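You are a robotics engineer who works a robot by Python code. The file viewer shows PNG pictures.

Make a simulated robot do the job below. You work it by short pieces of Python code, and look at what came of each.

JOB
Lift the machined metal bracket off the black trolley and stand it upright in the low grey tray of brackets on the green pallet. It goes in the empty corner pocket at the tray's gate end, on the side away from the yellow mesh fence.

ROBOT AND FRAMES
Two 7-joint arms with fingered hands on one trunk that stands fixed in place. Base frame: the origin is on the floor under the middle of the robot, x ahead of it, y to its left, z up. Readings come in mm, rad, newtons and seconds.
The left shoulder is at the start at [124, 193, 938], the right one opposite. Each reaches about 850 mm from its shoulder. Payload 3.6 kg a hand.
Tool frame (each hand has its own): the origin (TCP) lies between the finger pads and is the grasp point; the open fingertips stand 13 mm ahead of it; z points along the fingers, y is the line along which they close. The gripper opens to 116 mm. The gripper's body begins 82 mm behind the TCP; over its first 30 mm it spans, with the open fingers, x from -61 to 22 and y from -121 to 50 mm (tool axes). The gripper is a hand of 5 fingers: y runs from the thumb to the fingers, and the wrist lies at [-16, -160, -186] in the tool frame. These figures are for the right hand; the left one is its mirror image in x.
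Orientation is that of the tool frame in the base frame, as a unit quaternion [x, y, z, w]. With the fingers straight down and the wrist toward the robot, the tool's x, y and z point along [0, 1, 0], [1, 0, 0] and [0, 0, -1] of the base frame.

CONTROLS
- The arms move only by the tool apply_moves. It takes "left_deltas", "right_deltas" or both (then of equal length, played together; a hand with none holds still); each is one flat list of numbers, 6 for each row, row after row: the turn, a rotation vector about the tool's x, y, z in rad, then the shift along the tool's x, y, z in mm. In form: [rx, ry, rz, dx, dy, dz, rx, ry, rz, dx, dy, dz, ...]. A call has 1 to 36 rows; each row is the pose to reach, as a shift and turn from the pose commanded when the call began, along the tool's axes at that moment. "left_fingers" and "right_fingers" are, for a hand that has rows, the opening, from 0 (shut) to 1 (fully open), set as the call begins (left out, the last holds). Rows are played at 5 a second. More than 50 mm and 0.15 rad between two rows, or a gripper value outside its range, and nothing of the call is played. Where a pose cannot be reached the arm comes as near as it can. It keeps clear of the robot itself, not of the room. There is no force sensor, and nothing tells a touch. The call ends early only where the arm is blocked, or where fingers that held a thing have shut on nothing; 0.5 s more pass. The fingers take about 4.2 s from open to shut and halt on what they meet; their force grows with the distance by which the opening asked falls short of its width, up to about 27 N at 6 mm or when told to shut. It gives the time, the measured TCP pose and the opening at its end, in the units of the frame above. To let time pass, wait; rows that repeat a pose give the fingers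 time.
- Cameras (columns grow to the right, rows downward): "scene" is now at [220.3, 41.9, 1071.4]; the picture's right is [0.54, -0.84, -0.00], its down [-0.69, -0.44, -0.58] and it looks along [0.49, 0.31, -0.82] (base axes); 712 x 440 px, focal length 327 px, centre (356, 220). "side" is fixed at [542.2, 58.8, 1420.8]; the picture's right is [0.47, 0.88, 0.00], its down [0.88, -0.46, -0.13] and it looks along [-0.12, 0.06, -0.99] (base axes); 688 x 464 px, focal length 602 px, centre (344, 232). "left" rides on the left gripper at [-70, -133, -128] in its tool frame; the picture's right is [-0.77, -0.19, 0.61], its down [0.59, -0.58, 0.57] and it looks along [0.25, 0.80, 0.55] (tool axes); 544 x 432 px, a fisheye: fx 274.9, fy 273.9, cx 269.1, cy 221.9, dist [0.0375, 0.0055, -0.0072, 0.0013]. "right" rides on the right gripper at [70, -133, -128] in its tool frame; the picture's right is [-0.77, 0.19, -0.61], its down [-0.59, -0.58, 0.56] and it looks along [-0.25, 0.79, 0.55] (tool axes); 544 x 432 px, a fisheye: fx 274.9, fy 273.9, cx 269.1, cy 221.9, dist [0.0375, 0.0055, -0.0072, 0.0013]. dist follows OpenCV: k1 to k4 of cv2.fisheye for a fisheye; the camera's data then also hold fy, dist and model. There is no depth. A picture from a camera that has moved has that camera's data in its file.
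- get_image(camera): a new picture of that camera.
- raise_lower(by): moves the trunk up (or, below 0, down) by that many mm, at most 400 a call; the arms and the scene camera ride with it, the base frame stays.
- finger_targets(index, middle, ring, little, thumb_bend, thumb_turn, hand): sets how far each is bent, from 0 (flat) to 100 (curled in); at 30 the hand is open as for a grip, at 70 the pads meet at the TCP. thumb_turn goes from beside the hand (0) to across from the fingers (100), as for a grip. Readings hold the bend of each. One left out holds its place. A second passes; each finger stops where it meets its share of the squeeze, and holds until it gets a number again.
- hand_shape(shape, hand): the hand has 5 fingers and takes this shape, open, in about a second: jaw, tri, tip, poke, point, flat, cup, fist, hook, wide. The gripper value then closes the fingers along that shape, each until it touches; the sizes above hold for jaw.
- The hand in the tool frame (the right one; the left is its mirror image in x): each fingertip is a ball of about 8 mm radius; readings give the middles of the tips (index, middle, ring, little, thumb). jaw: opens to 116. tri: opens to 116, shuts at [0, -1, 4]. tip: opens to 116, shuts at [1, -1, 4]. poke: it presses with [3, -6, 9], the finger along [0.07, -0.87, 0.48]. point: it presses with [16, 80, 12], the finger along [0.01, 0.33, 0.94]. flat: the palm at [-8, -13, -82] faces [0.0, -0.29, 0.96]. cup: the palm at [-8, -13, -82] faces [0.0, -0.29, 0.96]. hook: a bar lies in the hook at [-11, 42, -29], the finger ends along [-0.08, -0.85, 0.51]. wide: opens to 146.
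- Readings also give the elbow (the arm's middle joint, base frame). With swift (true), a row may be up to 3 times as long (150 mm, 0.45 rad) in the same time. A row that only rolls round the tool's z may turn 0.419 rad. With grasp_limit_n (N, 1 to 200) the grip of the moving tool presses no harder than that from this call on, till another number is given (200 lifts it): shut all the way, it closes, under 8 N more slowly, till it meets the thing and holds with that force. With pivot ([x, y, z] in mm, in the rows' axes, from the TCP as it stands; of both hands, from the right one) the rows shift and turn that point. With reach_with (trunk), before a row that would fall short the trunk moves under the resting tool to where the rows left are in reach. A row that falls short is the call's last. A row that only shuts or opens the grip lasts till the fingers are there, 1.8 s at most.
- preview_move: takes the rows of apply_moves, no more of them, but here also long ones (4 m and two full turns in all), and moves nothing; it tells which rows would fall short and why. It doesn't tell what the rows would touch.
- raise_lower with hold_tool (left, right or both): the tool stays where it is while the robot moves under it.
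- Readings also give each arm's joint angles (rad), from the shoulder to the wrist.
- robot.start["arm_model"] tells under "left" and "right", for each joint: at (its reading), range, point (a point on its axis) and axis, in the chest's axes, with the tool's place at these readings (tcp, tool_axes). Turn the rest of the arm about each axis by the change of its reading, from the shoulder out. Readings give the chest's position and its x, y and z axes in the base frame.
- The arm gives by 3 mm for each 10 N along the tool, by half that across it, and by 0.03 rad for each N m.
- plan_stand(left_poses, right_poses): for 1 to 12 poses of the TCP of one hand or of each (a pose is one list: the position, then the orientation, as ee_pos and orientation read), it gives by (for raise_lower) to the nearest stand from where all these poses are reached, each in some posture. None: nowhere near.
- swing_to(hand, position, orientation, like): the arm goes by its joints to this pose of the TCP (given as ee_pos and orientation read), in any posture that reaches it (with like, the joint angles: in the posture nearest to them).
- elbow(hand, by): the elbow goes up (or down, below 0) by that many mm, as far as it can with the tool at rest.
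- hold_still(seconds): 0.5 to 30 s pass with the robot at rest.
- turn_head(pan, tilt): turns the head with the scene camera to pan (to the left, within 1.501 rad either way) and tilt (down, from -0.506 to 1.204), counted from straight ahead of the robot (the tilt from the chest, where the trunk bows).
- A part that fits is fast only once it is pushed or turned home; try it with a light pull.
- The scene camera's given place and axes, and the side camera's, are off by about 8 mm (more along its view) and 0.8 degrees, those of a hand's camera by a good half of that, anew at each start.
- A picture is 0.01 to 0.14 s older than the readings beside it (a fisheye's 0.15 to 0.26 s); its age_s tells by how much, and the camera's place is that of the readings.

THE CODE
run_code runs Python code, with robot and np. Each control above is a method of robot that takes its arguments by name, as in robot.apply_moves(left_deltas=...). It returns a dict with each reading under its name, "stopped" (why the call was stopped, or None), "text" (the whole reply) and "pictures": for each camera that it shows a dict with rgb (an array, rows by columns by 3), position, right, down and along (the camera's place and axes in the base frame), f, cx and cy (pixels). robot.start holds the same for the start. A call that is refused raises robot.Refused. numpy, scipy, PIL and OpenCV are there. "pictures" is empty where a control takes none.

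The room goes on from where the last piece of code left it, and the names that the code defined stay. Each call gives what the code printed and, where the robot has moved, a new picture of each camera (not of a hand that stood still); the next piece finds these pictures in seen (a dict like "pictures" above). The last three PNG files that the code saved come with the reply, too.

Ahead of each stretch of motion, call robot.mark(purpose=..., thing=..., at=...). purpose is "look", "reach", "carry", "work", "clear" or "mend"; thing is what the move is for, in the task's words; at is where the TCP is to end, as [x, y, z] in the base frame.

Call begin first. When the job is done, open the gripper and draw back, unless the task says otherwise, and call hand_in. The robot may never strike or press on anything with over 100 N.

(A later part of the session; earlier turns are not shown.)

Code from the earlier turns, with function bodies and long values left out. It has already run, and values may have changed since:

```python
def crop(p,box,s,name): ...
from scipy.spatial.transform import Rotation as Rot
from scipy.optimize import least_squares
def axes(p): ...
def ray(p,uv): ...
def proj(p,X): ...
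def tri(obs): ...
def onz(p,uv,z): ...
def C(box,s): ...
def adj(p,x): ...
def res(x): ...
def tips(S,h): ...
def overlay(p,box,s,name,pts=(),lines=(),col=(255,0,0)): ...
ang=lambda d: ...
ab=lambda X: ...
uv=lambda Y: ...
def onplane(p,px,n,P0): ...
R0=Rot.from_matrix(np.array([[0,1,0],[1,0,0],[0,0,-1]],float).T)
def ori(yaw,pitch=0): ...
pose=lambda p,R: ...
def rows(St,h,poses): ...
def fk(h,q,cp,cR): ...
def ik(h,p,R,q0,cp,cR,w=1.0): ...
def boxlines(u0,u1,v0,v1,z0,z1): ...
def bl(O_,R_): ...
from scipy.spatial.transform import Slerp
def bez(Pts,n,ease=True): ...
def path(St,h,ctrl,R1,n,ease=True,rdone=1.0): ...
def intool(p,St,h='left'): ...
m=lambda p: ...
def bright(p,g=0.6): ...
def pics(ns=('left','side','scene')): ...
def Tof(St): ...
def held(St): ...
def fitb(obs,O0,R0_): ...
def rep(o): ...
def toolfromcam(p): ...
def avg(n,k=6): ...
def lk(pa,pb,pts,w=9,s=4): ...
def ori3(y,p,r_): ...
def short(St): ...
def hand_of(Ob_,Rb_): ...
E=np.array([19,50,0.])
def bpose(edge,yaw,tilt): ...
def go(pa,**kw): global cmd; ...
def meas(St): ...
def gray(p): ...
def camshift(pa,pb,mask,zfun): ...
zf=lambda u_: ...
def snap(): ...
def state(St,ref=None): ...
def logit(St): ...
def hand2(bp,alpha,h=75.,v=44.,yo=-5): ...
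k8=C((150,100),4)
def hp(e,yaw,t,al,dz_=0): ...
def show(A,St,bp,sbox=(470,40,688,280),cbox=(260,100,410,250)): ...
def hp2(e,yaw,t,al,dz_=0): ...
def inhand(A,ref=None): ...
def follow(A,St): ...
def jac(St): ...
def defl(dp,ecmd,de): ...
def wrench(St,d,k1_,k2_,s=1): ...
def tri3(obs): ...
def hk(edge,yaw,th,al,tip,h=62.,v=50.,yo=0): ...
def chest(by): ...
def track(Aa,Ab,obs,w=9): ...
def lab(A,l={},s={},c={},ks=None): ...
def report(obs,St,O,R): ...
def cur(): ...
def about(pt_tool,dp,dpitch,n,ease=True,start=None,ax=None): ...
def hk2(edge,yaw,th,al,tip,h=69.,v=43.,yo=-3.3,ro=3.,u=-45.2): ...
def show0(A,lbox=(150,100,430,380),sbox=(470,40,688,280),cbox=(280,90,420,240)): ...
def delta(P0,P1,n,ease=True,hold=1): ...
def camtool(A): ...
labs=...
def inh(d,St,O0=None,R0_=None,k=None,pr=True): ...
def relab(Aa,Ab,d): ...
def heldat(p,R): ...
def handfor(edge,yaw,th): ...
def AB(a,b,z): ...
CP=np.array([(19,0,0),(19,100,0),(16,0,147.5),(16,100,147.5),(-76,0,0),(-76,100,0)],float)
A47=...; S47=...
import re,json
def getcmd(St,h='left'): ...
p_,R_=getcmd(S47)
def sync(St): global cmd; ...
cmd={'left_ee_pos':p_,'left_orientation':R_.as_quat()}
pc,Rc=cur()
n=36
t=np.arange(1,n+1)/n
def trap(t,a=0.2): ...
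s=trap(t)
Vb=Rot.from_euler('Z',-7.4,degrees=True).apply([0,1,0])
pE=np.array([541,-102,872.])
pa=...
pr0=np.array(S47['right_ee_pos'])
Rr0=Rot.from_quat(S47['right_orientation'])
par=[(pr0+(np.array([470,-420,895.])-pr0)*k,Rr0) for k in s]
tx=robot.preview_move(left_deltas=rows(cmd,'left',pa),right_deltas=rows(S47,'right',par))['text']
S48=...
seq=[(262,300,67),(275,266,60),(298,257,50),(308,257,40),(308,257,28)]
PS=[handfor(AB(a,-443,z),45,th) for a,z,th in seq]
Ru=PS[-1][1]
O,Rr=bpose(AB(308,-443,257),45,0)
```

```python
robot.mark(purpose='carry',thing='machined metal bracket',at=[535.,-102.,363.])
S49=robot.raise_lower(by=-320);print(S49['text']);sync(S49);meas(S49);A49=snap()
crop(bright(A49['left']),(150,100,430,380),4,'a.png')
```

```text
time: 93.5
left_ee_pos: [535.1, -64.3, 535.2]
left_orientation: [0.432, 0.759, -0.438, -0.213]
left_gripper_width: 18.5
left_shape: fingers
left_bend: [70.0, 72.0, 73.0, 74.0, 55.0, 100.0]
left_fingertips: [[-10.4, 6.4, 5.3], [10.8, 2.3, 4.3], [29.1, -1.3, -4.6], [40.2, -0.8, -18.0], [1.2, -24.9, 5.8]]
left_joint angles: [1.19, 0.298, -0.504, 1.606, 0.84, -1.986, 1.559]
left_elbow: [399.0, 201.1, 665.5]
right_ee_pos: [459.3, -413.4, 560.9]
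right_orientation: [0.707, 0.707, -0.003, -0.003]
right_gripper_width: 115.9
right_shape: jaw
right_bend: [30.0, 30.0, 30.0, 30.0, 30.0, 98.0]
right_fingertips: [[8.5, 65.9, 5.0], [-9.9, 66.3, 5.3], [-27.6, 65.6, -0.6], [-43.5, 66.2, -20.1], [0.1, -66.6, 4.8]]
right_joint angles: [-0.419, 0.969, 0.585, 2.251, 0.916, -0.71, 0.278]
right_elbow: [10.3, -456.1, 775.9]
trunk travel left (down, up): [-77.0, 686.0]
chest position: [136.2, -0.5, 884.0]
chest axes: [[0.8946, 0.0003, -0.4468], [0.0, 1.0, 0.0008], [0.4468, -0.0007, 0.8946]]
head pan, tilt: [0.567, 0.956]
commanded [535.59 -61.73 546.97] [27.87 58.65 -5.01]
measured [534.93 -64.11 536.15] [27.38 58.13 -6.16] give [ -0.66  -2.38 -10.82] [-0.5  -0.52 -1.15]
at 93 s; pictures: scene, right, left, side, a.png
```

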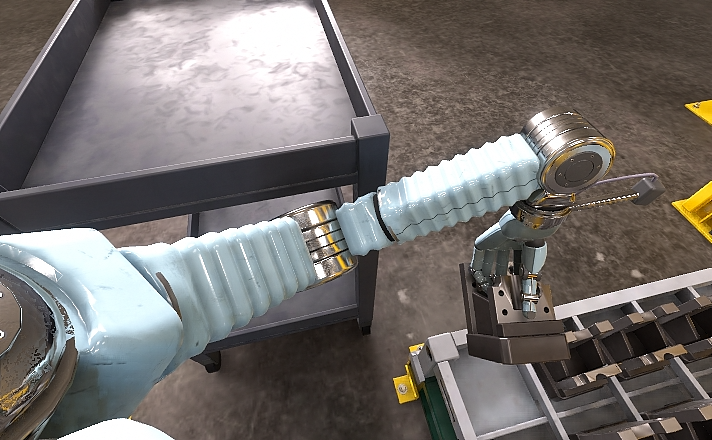

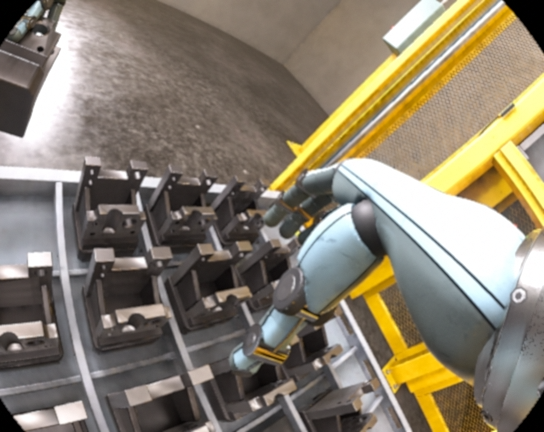

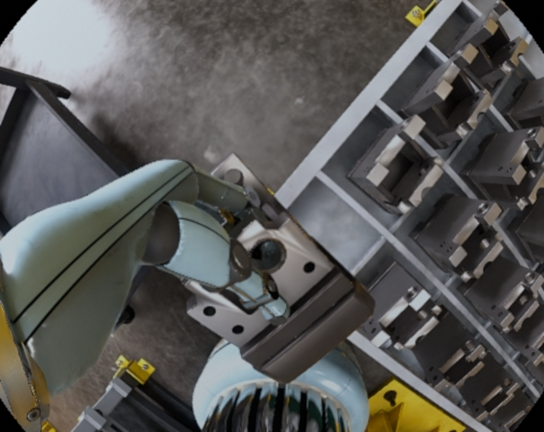

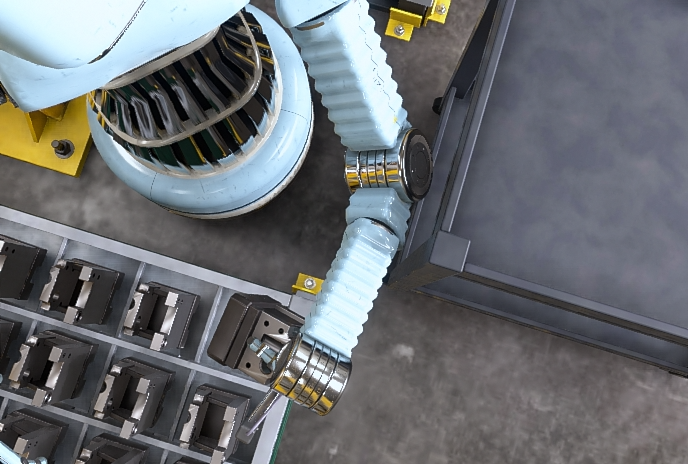

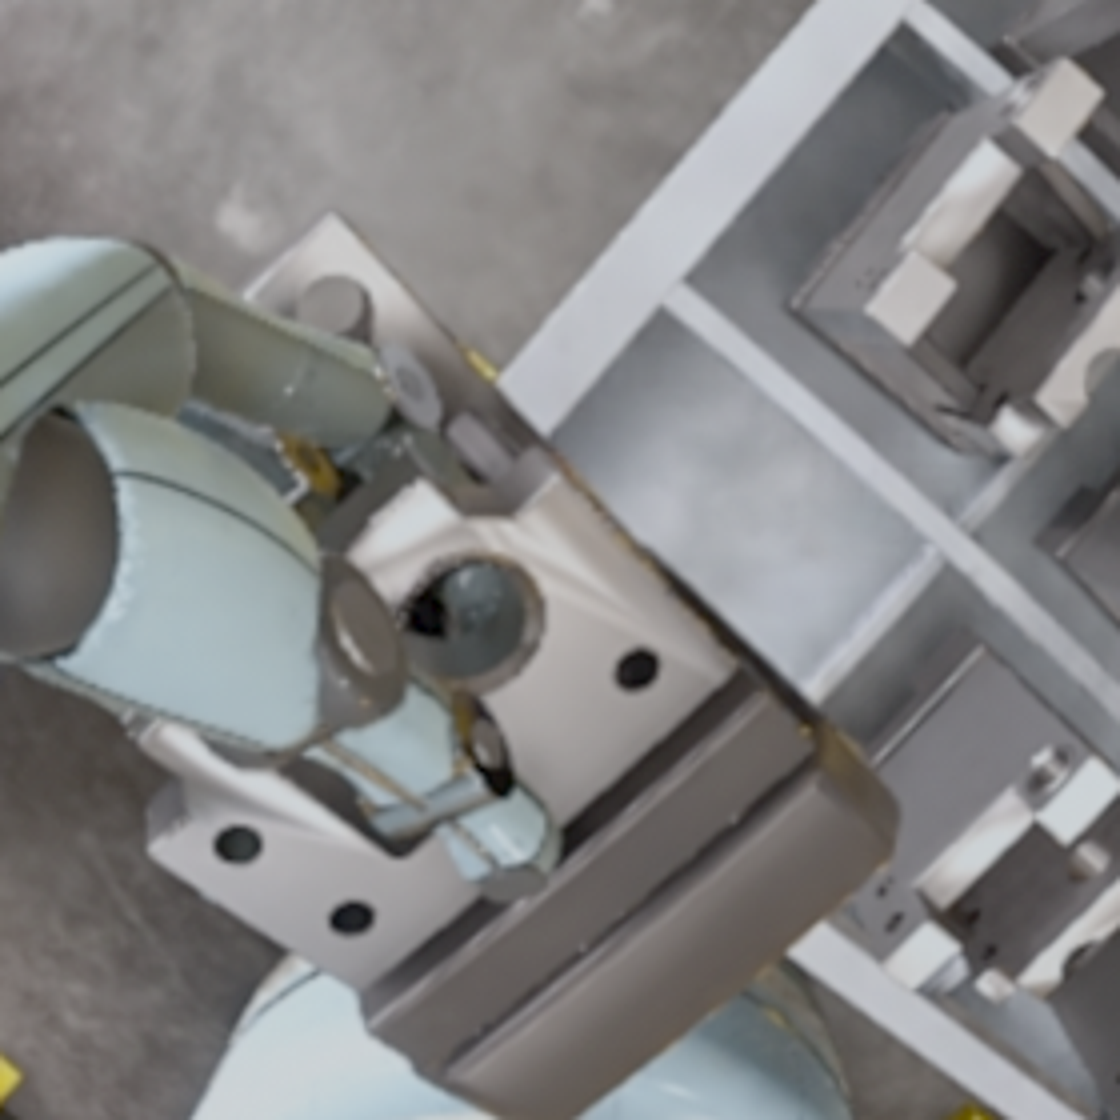

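```python
def boxl(a0,a1,b0,b1,z): 
    c=[AB(a0,b0,z),AB(a1,b0,z),AB(a1,b1,z),AB(a0,b1,z)];return [(c[i],c[(i+1)%4]) for i in range(4)]
PK=[(AB(345,-358,298),AB(345,-506,298)),(AB(100,-358,298),AB(345,-358,298)),(AB(100,-506,298),AB(345,-506,298)),(AB(191,-358,274),AB(191,-506,274))]+boxl(326,375,-383,-335,302)
Ow,Rw=heldat(np.array(S49['left_ee_pos']),Rot.from_quat(S49['left_orientation']));print(np.array([ab(x) for x in Ow+Rw.apply(CP)]))
overlay(bright(A49['left'],0.9),(230,100,450,340),5,'a.png',[],PK)
overlay(bright(A49['side'],1.0),(120,240,340,450),5,'b.png',[],PK+list(bl(Ow,Rw)))
overlay(bright(A49['scene'],0.9),(400,250,620,440),5,'c.png',[],PK+list(bl(Ow,Rw)))
cpL,cRL=np.array(S49['chest position']),np.array(S49['chest axes']).T
def ik3(p,R,q0,j3):
    def f(x):
        q=np.r_[x[:2],j3,x[2:]];a_,b_,_=fk('left',q,cpL,cRL);return np.r_[a_-p,300*(b_*R.inv()).as_rotvec()]
    x=least_squares(f,np.r_[q0[:2],q0[3:]]).x;return np.r_[x[:2],j3,x[2:]]
for P__ in [cur(),handfor(AB(262,-443,380),45,68),handfor(AB(262,-443,300),45,67),handfor(AB(298,-443,257),45,50)]:
    print([ (j3,ab(fk('left',ik3(*P__,np.array(S49['left_joint angles']),j3),cpL,cRL)[2][3]).round().tolist()) for j3 in (-.3,-.5,-.7,-.9,-1.1)])
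```

```text
[[ 282.79 -448.35  434.6 ]
 [ 295.   -349.82  446.55]
 [ 416.53 -471.91  492.25]
 [ 428.74 -373.38  504.2 ]
 [ 246.15 -454.41  522.04]
 [ 258.36 -355.88  533.99]]
[(-0.3, [384.0, -159.0, 645.0]), (-0.5, [432.0, -146.0, 668.0]), (-0.7, [470.0, -140.0, 702.0]), (-0.9, [498.0, -139.0, 740.0]), (-1.1, [516.0, -142.0, 779.0])]
[(-0.3, [333.0, -133.0, 609.0]), (-0.5, [385.0, -123.0, 624.0]), (-0.7, [431.0, -120.0, 651.0]), (-0.9, [466.0, -124.0, 685.0]), (-1.1, [491.0, -132.0, 722.0])]
[(-0.3, [313.0, -121.0, 598.0]), (-0.5, [357.0, -113.0, 607.0]), (-0.7, [398.0, -112.0, 625.0]), (-0.9, [433.0, -118.0, 651.0]), (-1.1, [459.0, -128.0, 680.0])]
[(-0.3, [251.0, -119.0, 591.0]), (-0.5, [299.0, -112.0, 591.0]), (-0.7, [346.0, -113.0, 603.0]), (-0.9, [387.0, -121.0, 624.0]), (-1.1, [419.0, -135.0, 651.0])]
at 93 s; pictures: a.png, b.png, c.png
```

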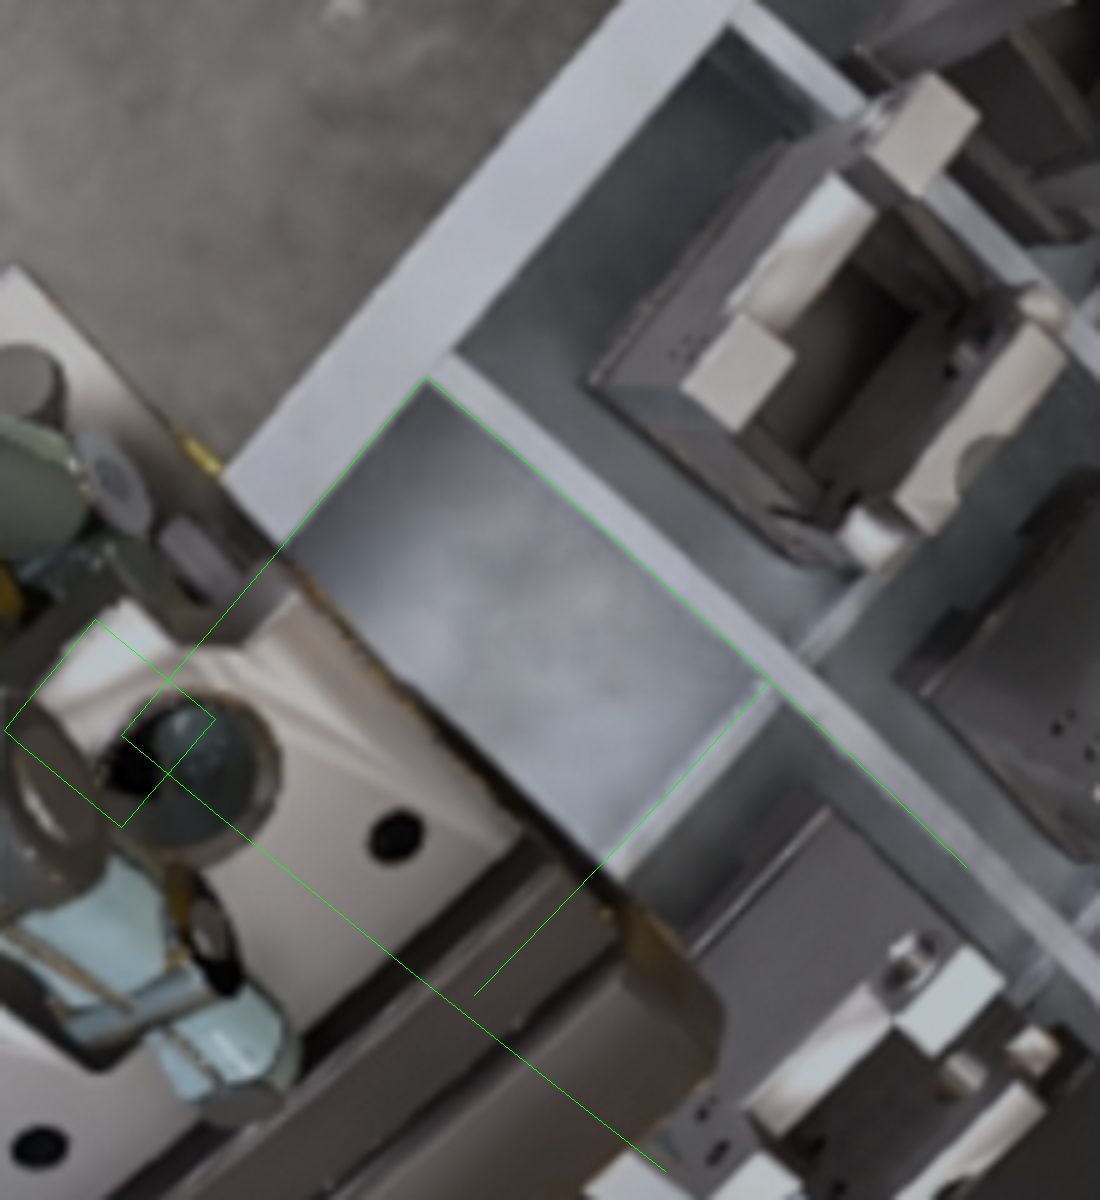

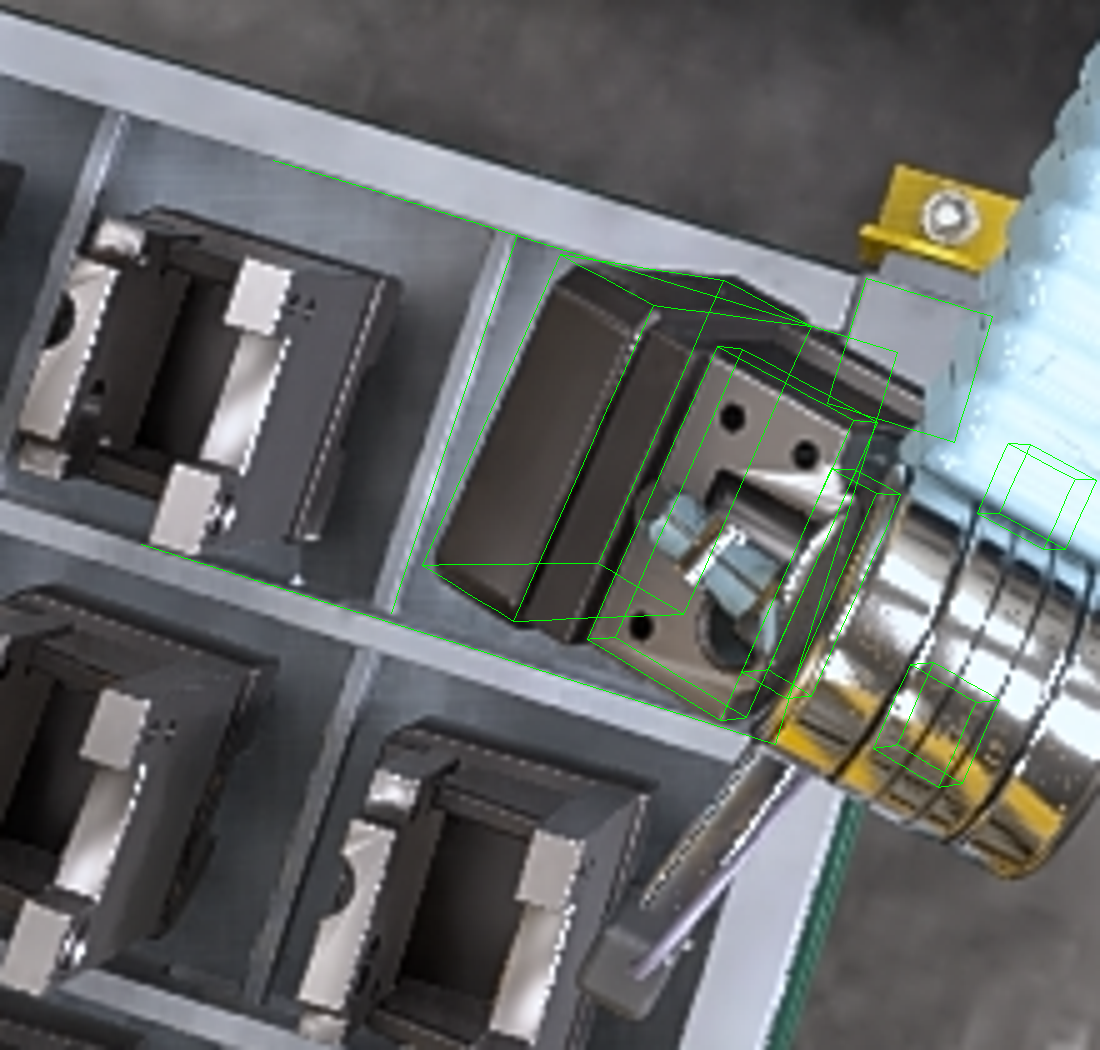

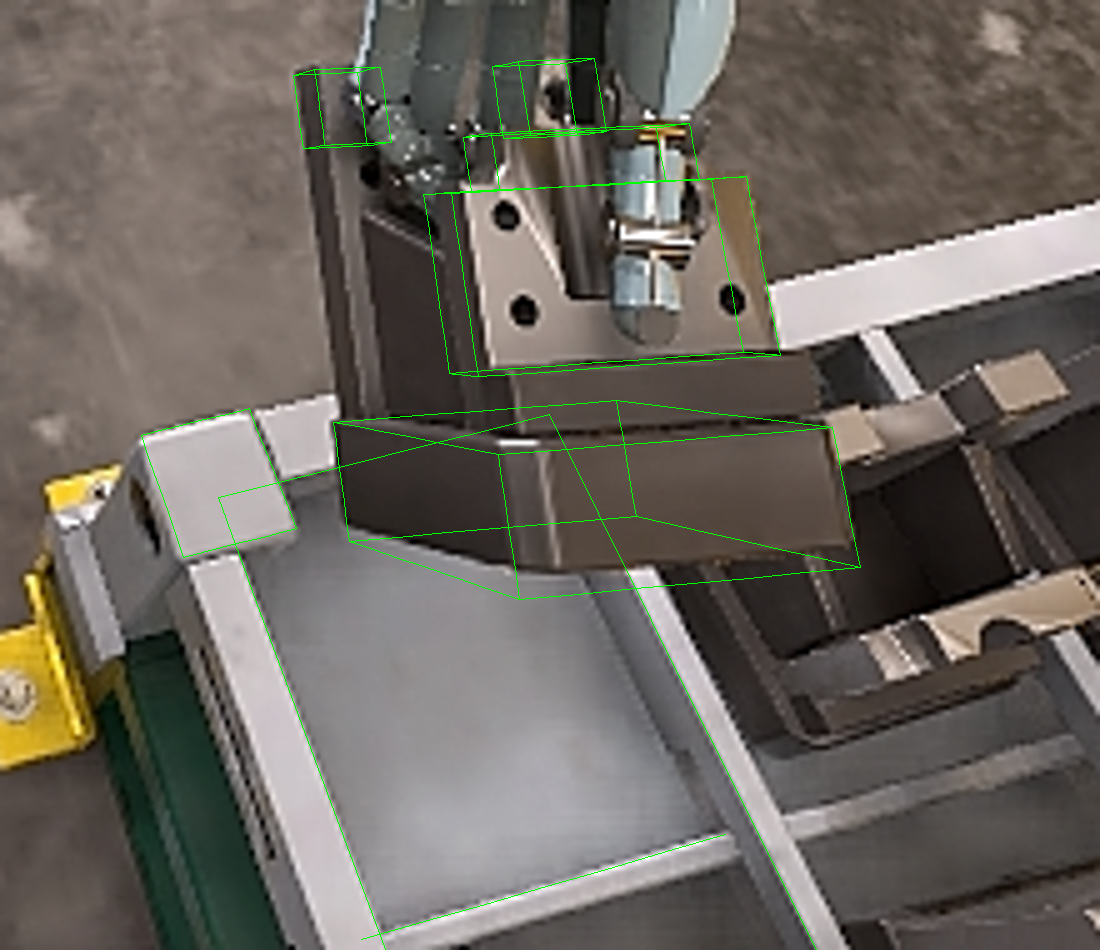

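```python
pm,Rm=np.array([535.0,-64.2,535.7]),Rot.from_quat(S49['left_orientation']);pc,Rc=cur();gp=pm-pc;gR=Rm*Rc.inv()
pT_,RT_=handfor(AB(264,-443,306),45,64.5);pT_=pT_-gp;RT_=gR.inv()*RT_
n=24;t=np.arange(1,n+1)/n
w=np.minimum(np.minimum(1,np.arange(1,n+1)/2.5),(n+0.5-np.arange(1,n+1))/10);s=np.cumsum(w)/w.sum()
sl=Slerp([0,1],Rot.concatenate([Rc,RT_]));sxy=1-(1-s)**1.7
pa=[(pc+(pT_-pc)*np.array([kx,kx,k]),sl(min(1,kr))) for k,kx,kr in zip(s,np.nan_to_num(sxy,nan=1.0),trap(t))]
q=np.array(S49['left_joint angles'])
for i,(p,R) in enumerate(pa):
    q,e=ik('left',p,R,q,cpL,cRL)
    if i%3==0: print(p,q,ab(fk('left',q,cpL,cRL)[2][3]))
tx=robot.preview_move(left_deltas=rows(cmd,'left',pa))['text'];print(tx[:200])
if tx.startswith('every row is in reach'):
    S50=go(pa+[pa[-1]])
    if S50['stopped']: sync(S50)
    meas(S50);A50=snap();print(S50['left_joint angles'],ab(np.array(S50['left_elbow'])))
    Ow,Rw=heldat(np.array(S50['left_ee_pos']),Rot.from_quat(S50['left_orientation']));print(np.array([ab(x) for x in Ow+Rw.apply(CP)]))
    show0(A50,sbox=(120,240,340,450),cbox=(410,280,570,440))
```

```text
[535.56 -63.18 544.09] [ 1.21  0.3  -0.5   1.59  0.86 -2.01  1.56] [ 429.1  -146.76  666.6 ]
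[535.37 -72.65 523.97] [ 1.19  0.28 -0.53  1.56  0.82 -1.95  1.55] [ 422.37 -145.13  660.21]
[535.2  -81.51 502.41] [ 1.16  0.27 -0.56  1.54  0.78 -1.88  1.55] [ 415.24 -141.17  652.36]
[535.05 -88.94 480.85] [ 1.13  0.25 -0.58  1.52  0.74 -1.82  1.55] [ 408.33 -136.69  644.85]
[534.93 -94.8  459.29] [ 1.1   0.24 -0.6   1.49  0.7  -1.75  1.55] [ 401.7  -131.74  637.73]
[534.85 -98.69 439.17] [ 1.07  0.23 -0.62  1.47  0.66 -1.68  1.56] [ 395.81 -126.27  631.19]
[ 534.82 -100.3   425.15] [ 1.05  0.23 -0.64  1.46  0.63 -1.63  1.56] [ 391.74 -120.48  625.86]
[ 534.81 -100.7   417.61] [ 1.03  0.23 -0.64  1.46  0.61 -1.6   1.57] [ 389.48 -116.14  622.46]
every row is in reach
left fingertips at the last pose, as now bent (base frame): [[542.0, -110.0, 410.0], [526.0, -95.0, 410.0], [519.0, -77.0, 415.0], [521.0, -60.0, 422.0], [518.0, -111.0, 433.0]]
{'time': 98.6, 'stopped': None, 'left_ee_pos': [533.9, -102.4, 403.1], 'left_gripper_width': 18.8, 'left_shape': 'fingers', 'left_bend': [70.0, 72.0, 73.0, 74.0, 55.0, 100.0]} [ 26.63  52.51 -15.56]
[[-10.4, 6.4, 5.3], [10.8, 2.3, 4.3], [29.1, -1.3, -4.6], [40.2, -0.8, -18.0], [1.0, -24.7, 4.0]]
cmd [ 534.81 -100.72  416.17] [ 26.18  53.53 -15.3 ]
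measured [ 533.76 -103.39  404.07] [ 26.49  52.51 -15.65] give [ -1.05  -2.67 -12.1 ] [ 0.31 -1.02 -0.35]
[1.089, 0.316, -0.806, 1.459, 0.707, -1.487, 1.689] [ 410.62 -115.19  637.3 ]
[[ 265.49 -492.13  303.69]
 [ 264.93 -392.13  304.01]
 [ 396.71 -491.61  371.12]
 [ 396.15 -391.61  371.44]
 [ 223.8  -492.63  389.05]
 [ 223.24 -392.63  389.37]]
at 99 s; pictures: scene, left, side, a.png, b.png, c.png
```

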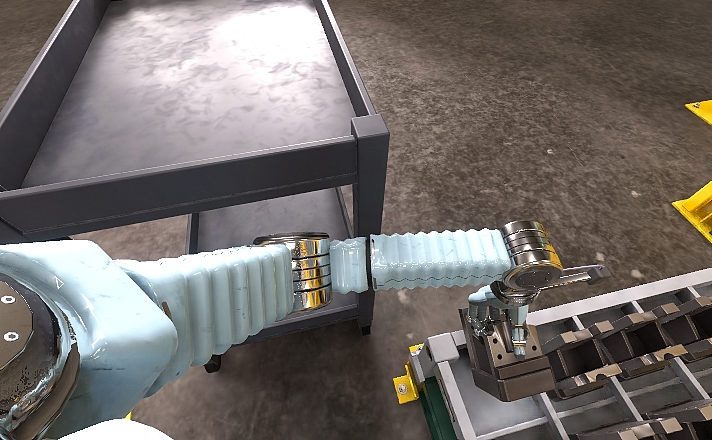

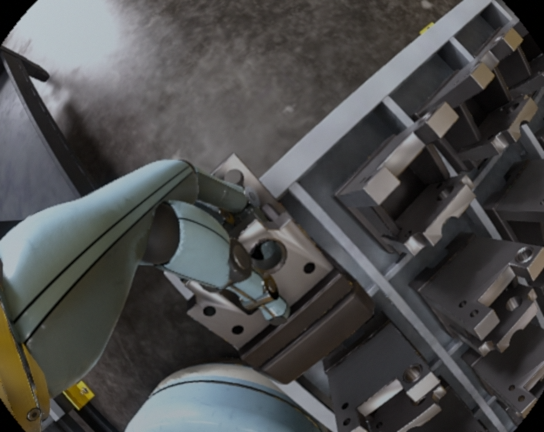

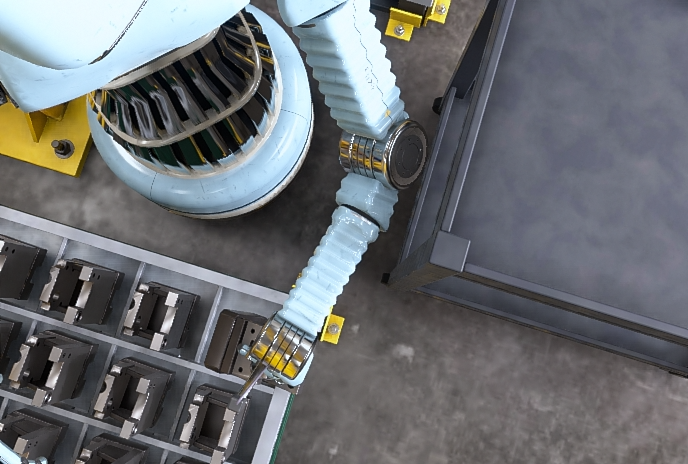

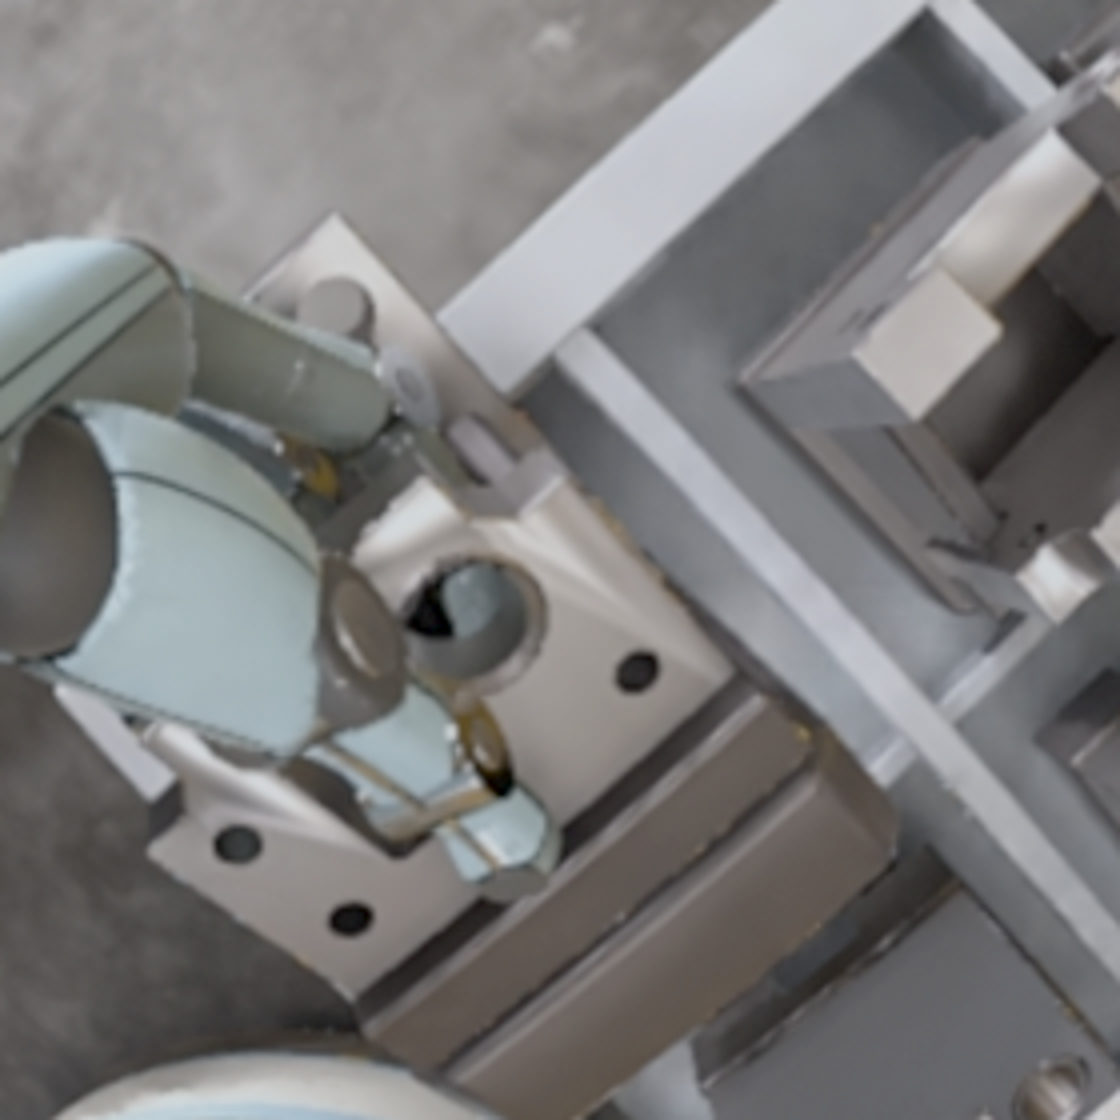

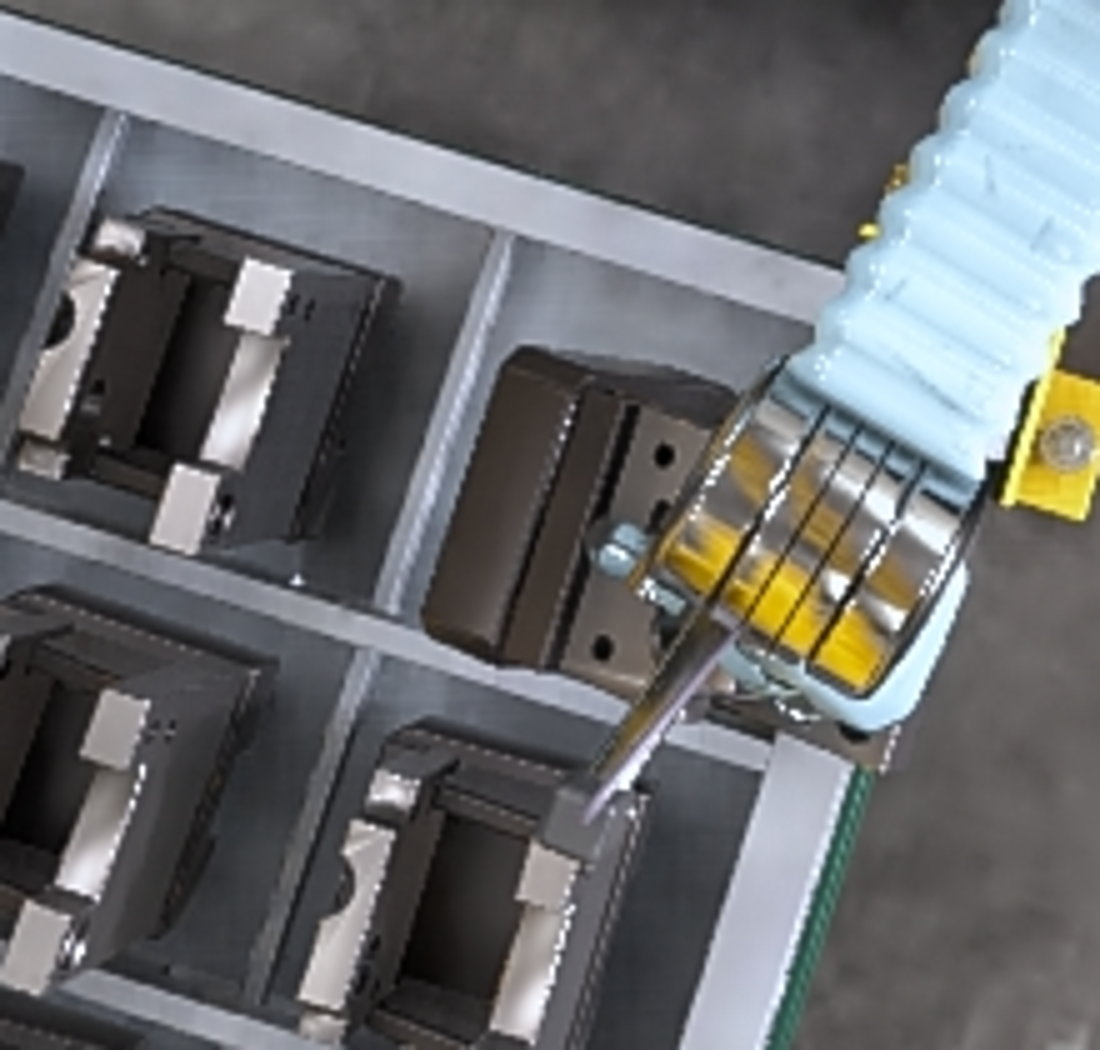

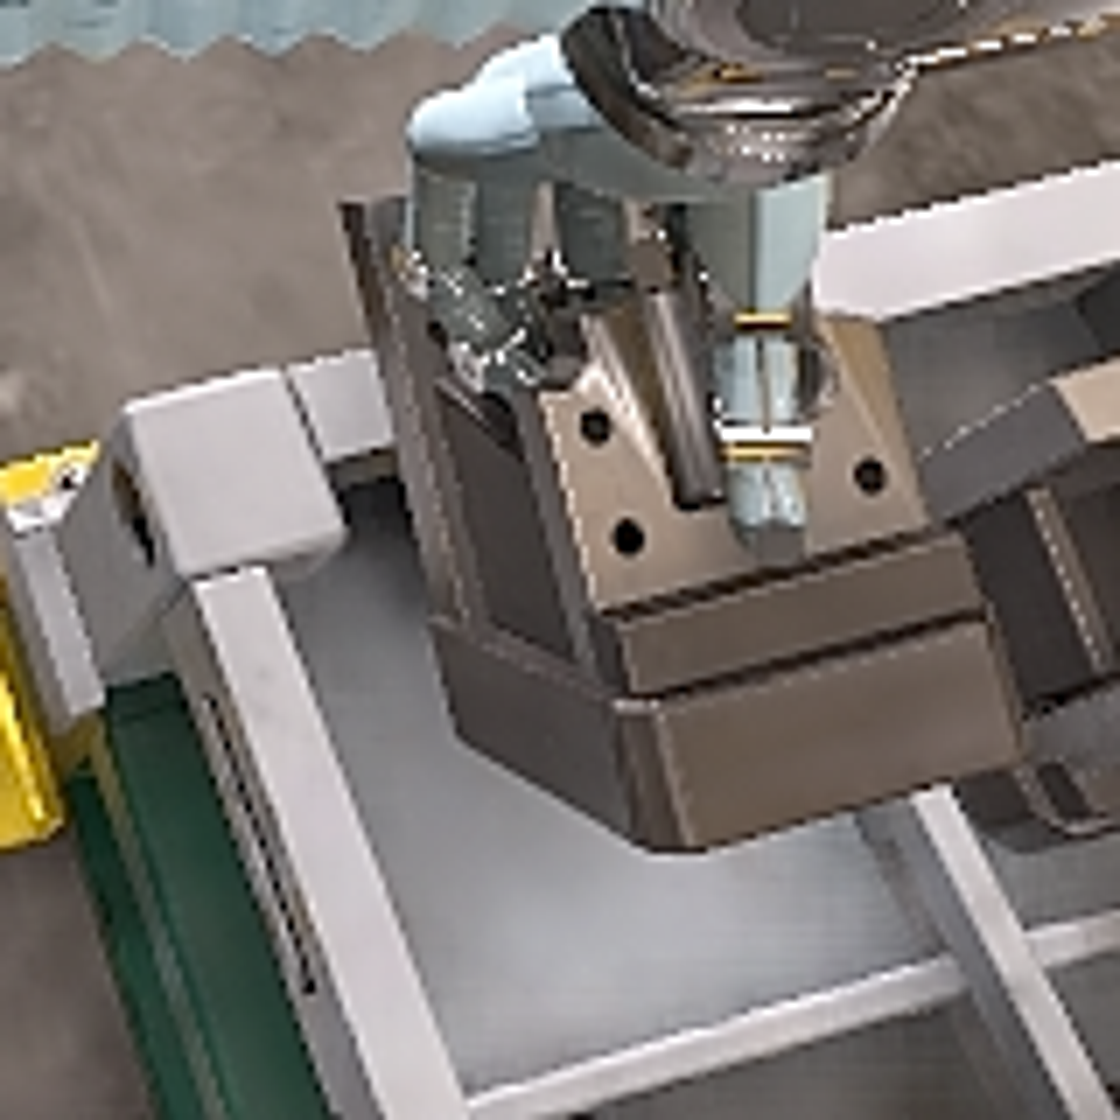

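```python
from scipy.interpolate import PchipInterpolator
pm,Rm=np.array([533.8,-103.1,403.8]),Rot.from_quat(S50['left_orientation']);pc,Rc=cur();gp=pm-pc;gv=(Rm*Rc.inv()).as_rotvec()
Ow,Rw=heldat(pm,Rm);e0=ab(Ow+Rw.apply(E));print(e0,Rw.as_euler('ZXY',degrees=True))
WP=np.array([(0,e0[0],e0[1],e0[2],63.9,1),(1,e0[0],e0[1],e0[2]-2,63.8,1),(5,268,-443,285,62,1),(9,274,-443,270,59,1),(12,285,-443,264,54.5,1),(15,297,-443,261,49,1),(18,305,-442,258,44,1),(21,307,-442,257,40,.55),(24,307,-442,257,36.5,.15),(26,307,-442,257,35.5,.05)])
f_=PchipInterpolator(WP[:,0],WP[:,1:]);pa=[]
for i in range(1,27):
    a,b,z,th,g=f_(i);p,R=handfor(AB(a,b,z),45,th);pa.append((p-g*gp,Rot.from_rotvec(-g*gv)*R))
tx=robot.preview_move(left_deltas=rows(cmd,'left',pa))['text'];print(tx[:60],pa[0][0]-pc)
if tx.startswith('every row is in reach'):
    robot.mark(purpose='carry',thing='machined metal bracket',at=[float(x) for x in pa[-1][0]])
    S51=go(pa+[pa[-1]])
    if S51['stopped']: sync(S51)
    meas(S51);A51=snap();print(S51['left_joint angles'],ab(np.array(S51['left_elbow'])))
    Ow,Rw=heldat(np.array(S51['left_ee_pos']),Rot.from_quat(S51['left_orientation']));print(np.array([ab(x) for x in Ow+Rw.apply(CP)]))
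    show0(A51,sbox=(120,240,340,450),cbox=(410,280,570,440))
```

```text
[ 264.64 -442.55  304.55] [45.32  0.18 63.97]
every row is in reach
left fingertips at the last pose, as n [-0.3  -0.17 -1.86]
{'time': 104.4, 'stopped': None, 'left_ee_pos': [528.1, -119.9, 387.7], 'left_gripper_width': 20.3, 'left_shape': 'fingers', 'left_bend': [74.0, 76.0, 78.0, 77.0, 48.0, 100.0]} [31.97 26.62 -7.33]
[[-9.0, -4.2, -0.3], [11.5, -8.4, -2.2], [27.2, -11.5, -12.0], [39.3, -8.2, -23.1], [1.0, -36.8, 5.9]]
cmd [ 526.45 -109.47  363.89] [32.38 25.03 -6.01]
measured [ 528.35 -119.75  387.99] [32.04 26.74 -7.35] give [  1.91 -10.27  24.09] [-0.34  1.71 -1.34]
[1.136, 0.161, -1.07, 1.445, 0.251, -1.642, 1.934] [ 371.66 -146.51  632.6 ]
[[ 297.56 -501.92  281.67]
 [ 297.32 -401.93  280.31]
 [ 384.68 -500.1   400.71]
 [ 384.45 -400.11  399.35]
 [ 222.05 -501.31  339.31]
 [ 221.81 -401.32  337.96]]
at 106 s; pictures: scene, left, side, a.png, b.png, c.png
```

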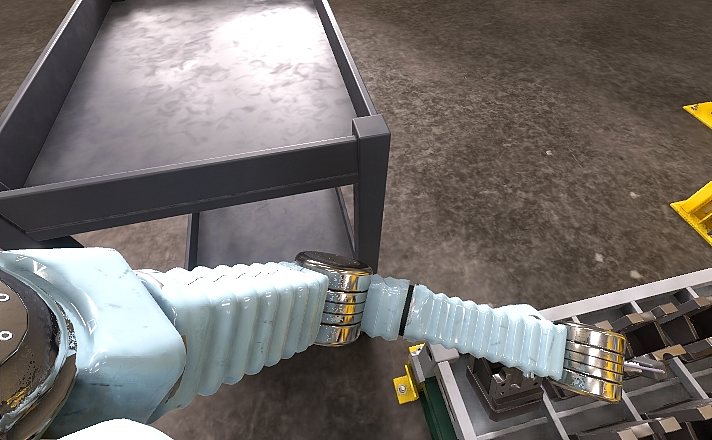

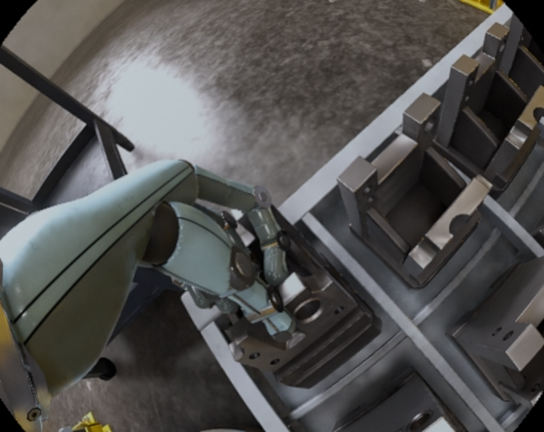

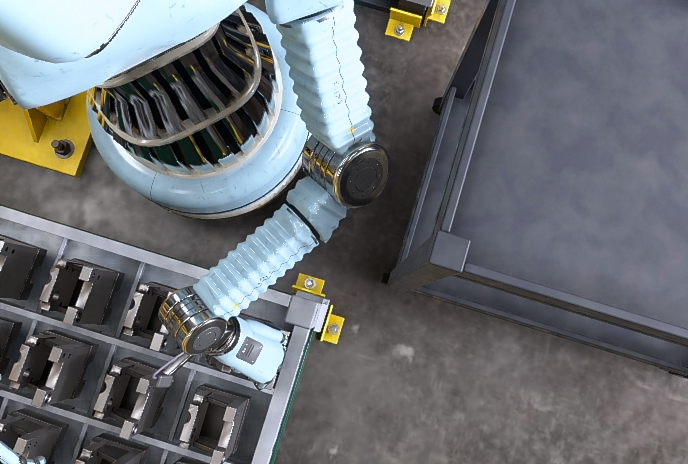

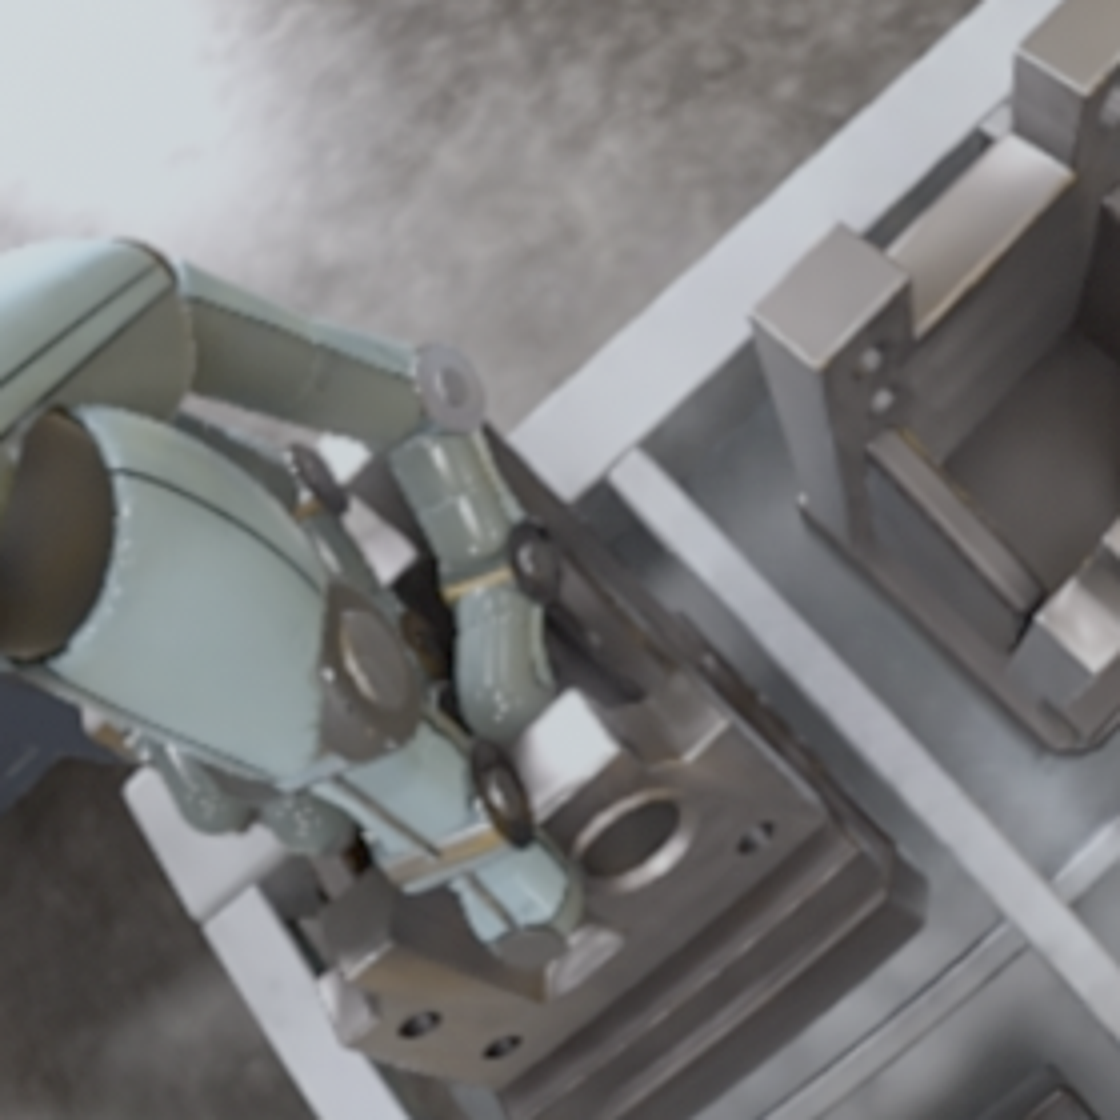

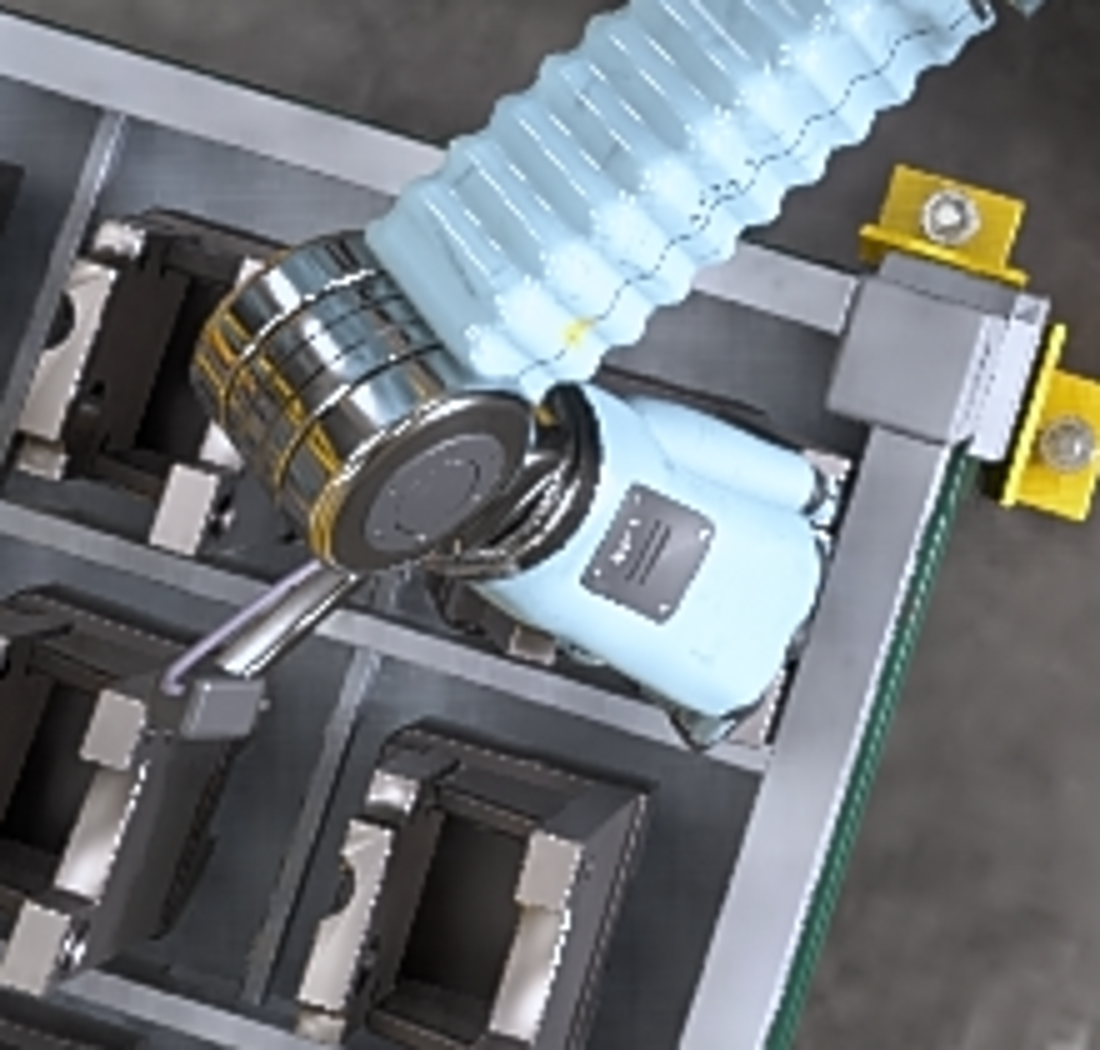

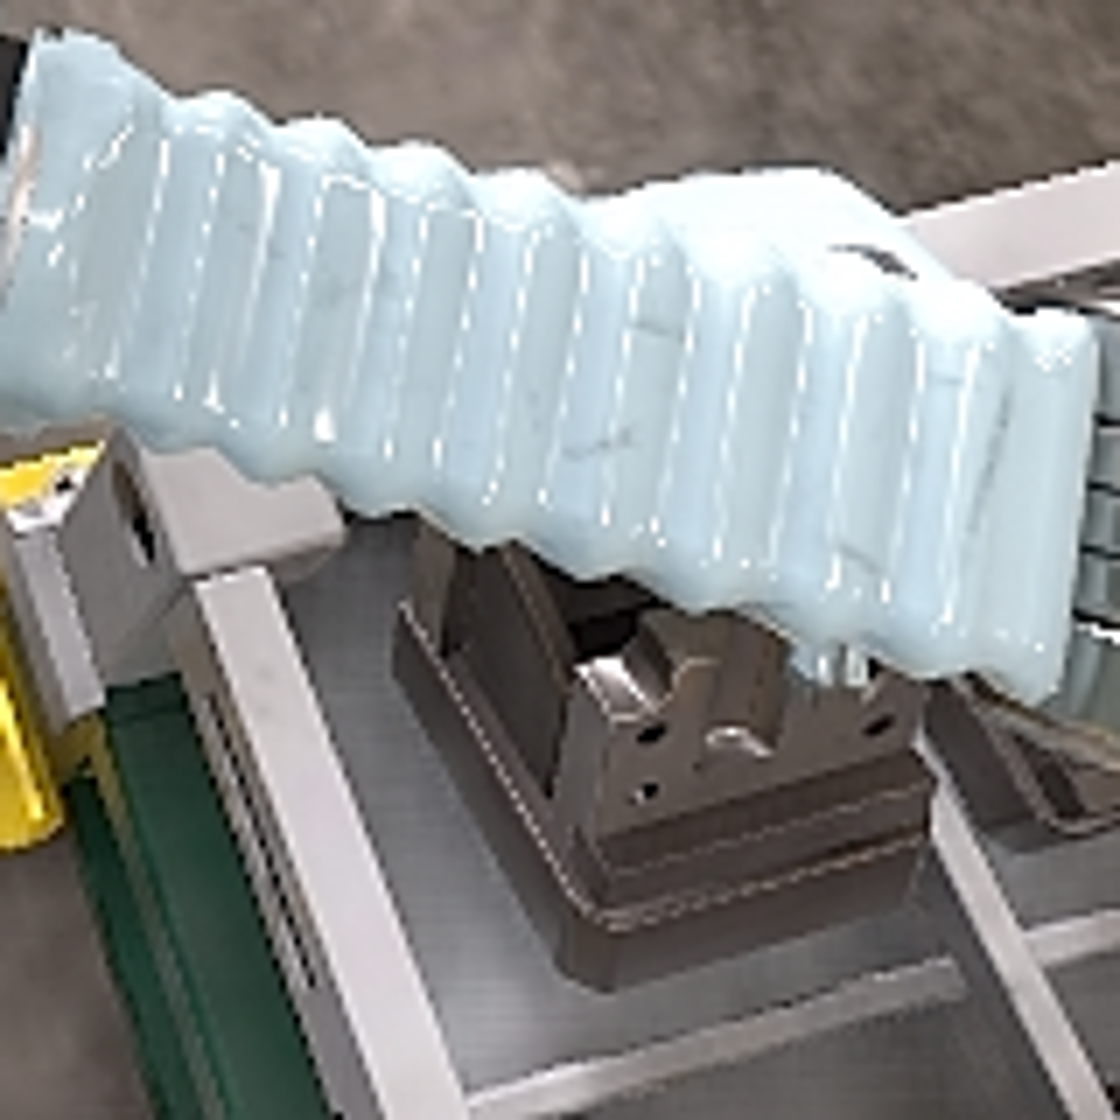

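```python
k15=C((120,240),5);k16=C((410,280),7)
obs51=lab(A51,dict(h1=(756,837),h2=(502,1047),h3=(419,1024),shF=(619,751),shB=(575,688),stepF=(728,716)),{},dict(h1=(878,725),h2=(648,791),h3=(651,735)),ks=(k8,k15,k16))
O51,R51=report(obs51,S51,*bpose(AB(315,-447,257),45,2))
print(np.array([ab(x) for x in O51+R51.apply(CP)]))
overlay(bright(A51['left']),(150,120,430,400),4,'a.png',tips(S51,'left'),list(bl(O51,R51))+PK)
overlay(bright(A51['side'],1.0),(120,240,340,450),5,'b.png',[],bl(O51,R51))
overlay(bright(A51['scene'],0.8),(410,280,570,440),7,'c.png',[],bl(O51,R51))
print(robot.get_image(camera='right')['text'])
```

```text
edge [ 525.35 -109.61  257.72] ab [ 293.97 -448.98  257.72] ypr [44.66 21.69 -2.  ] rms 0.95
tips in bracket
 [[-39.75  28.58 119.26]
 [-39.7   49.48 121.33]
 [-38.71  65.41 131.21]
 [-32.03  76.56 141.77]
 [-70.26  44.73 116.26]]
hand rel [-11.19   5.79  -0.68]
[[ 294.32 -498.95  259.34]
 [ 293.62 -399.01  256.09]
 [ 346.04 -494.11  397.42]
 [ 345.35 -394.16  394.17]
 [ 206.05 -498.43  294.45]
 [ 205.35 -398.48  291.21]]
taken
at 109 s; pictures: a.png, b.png, c.png
```

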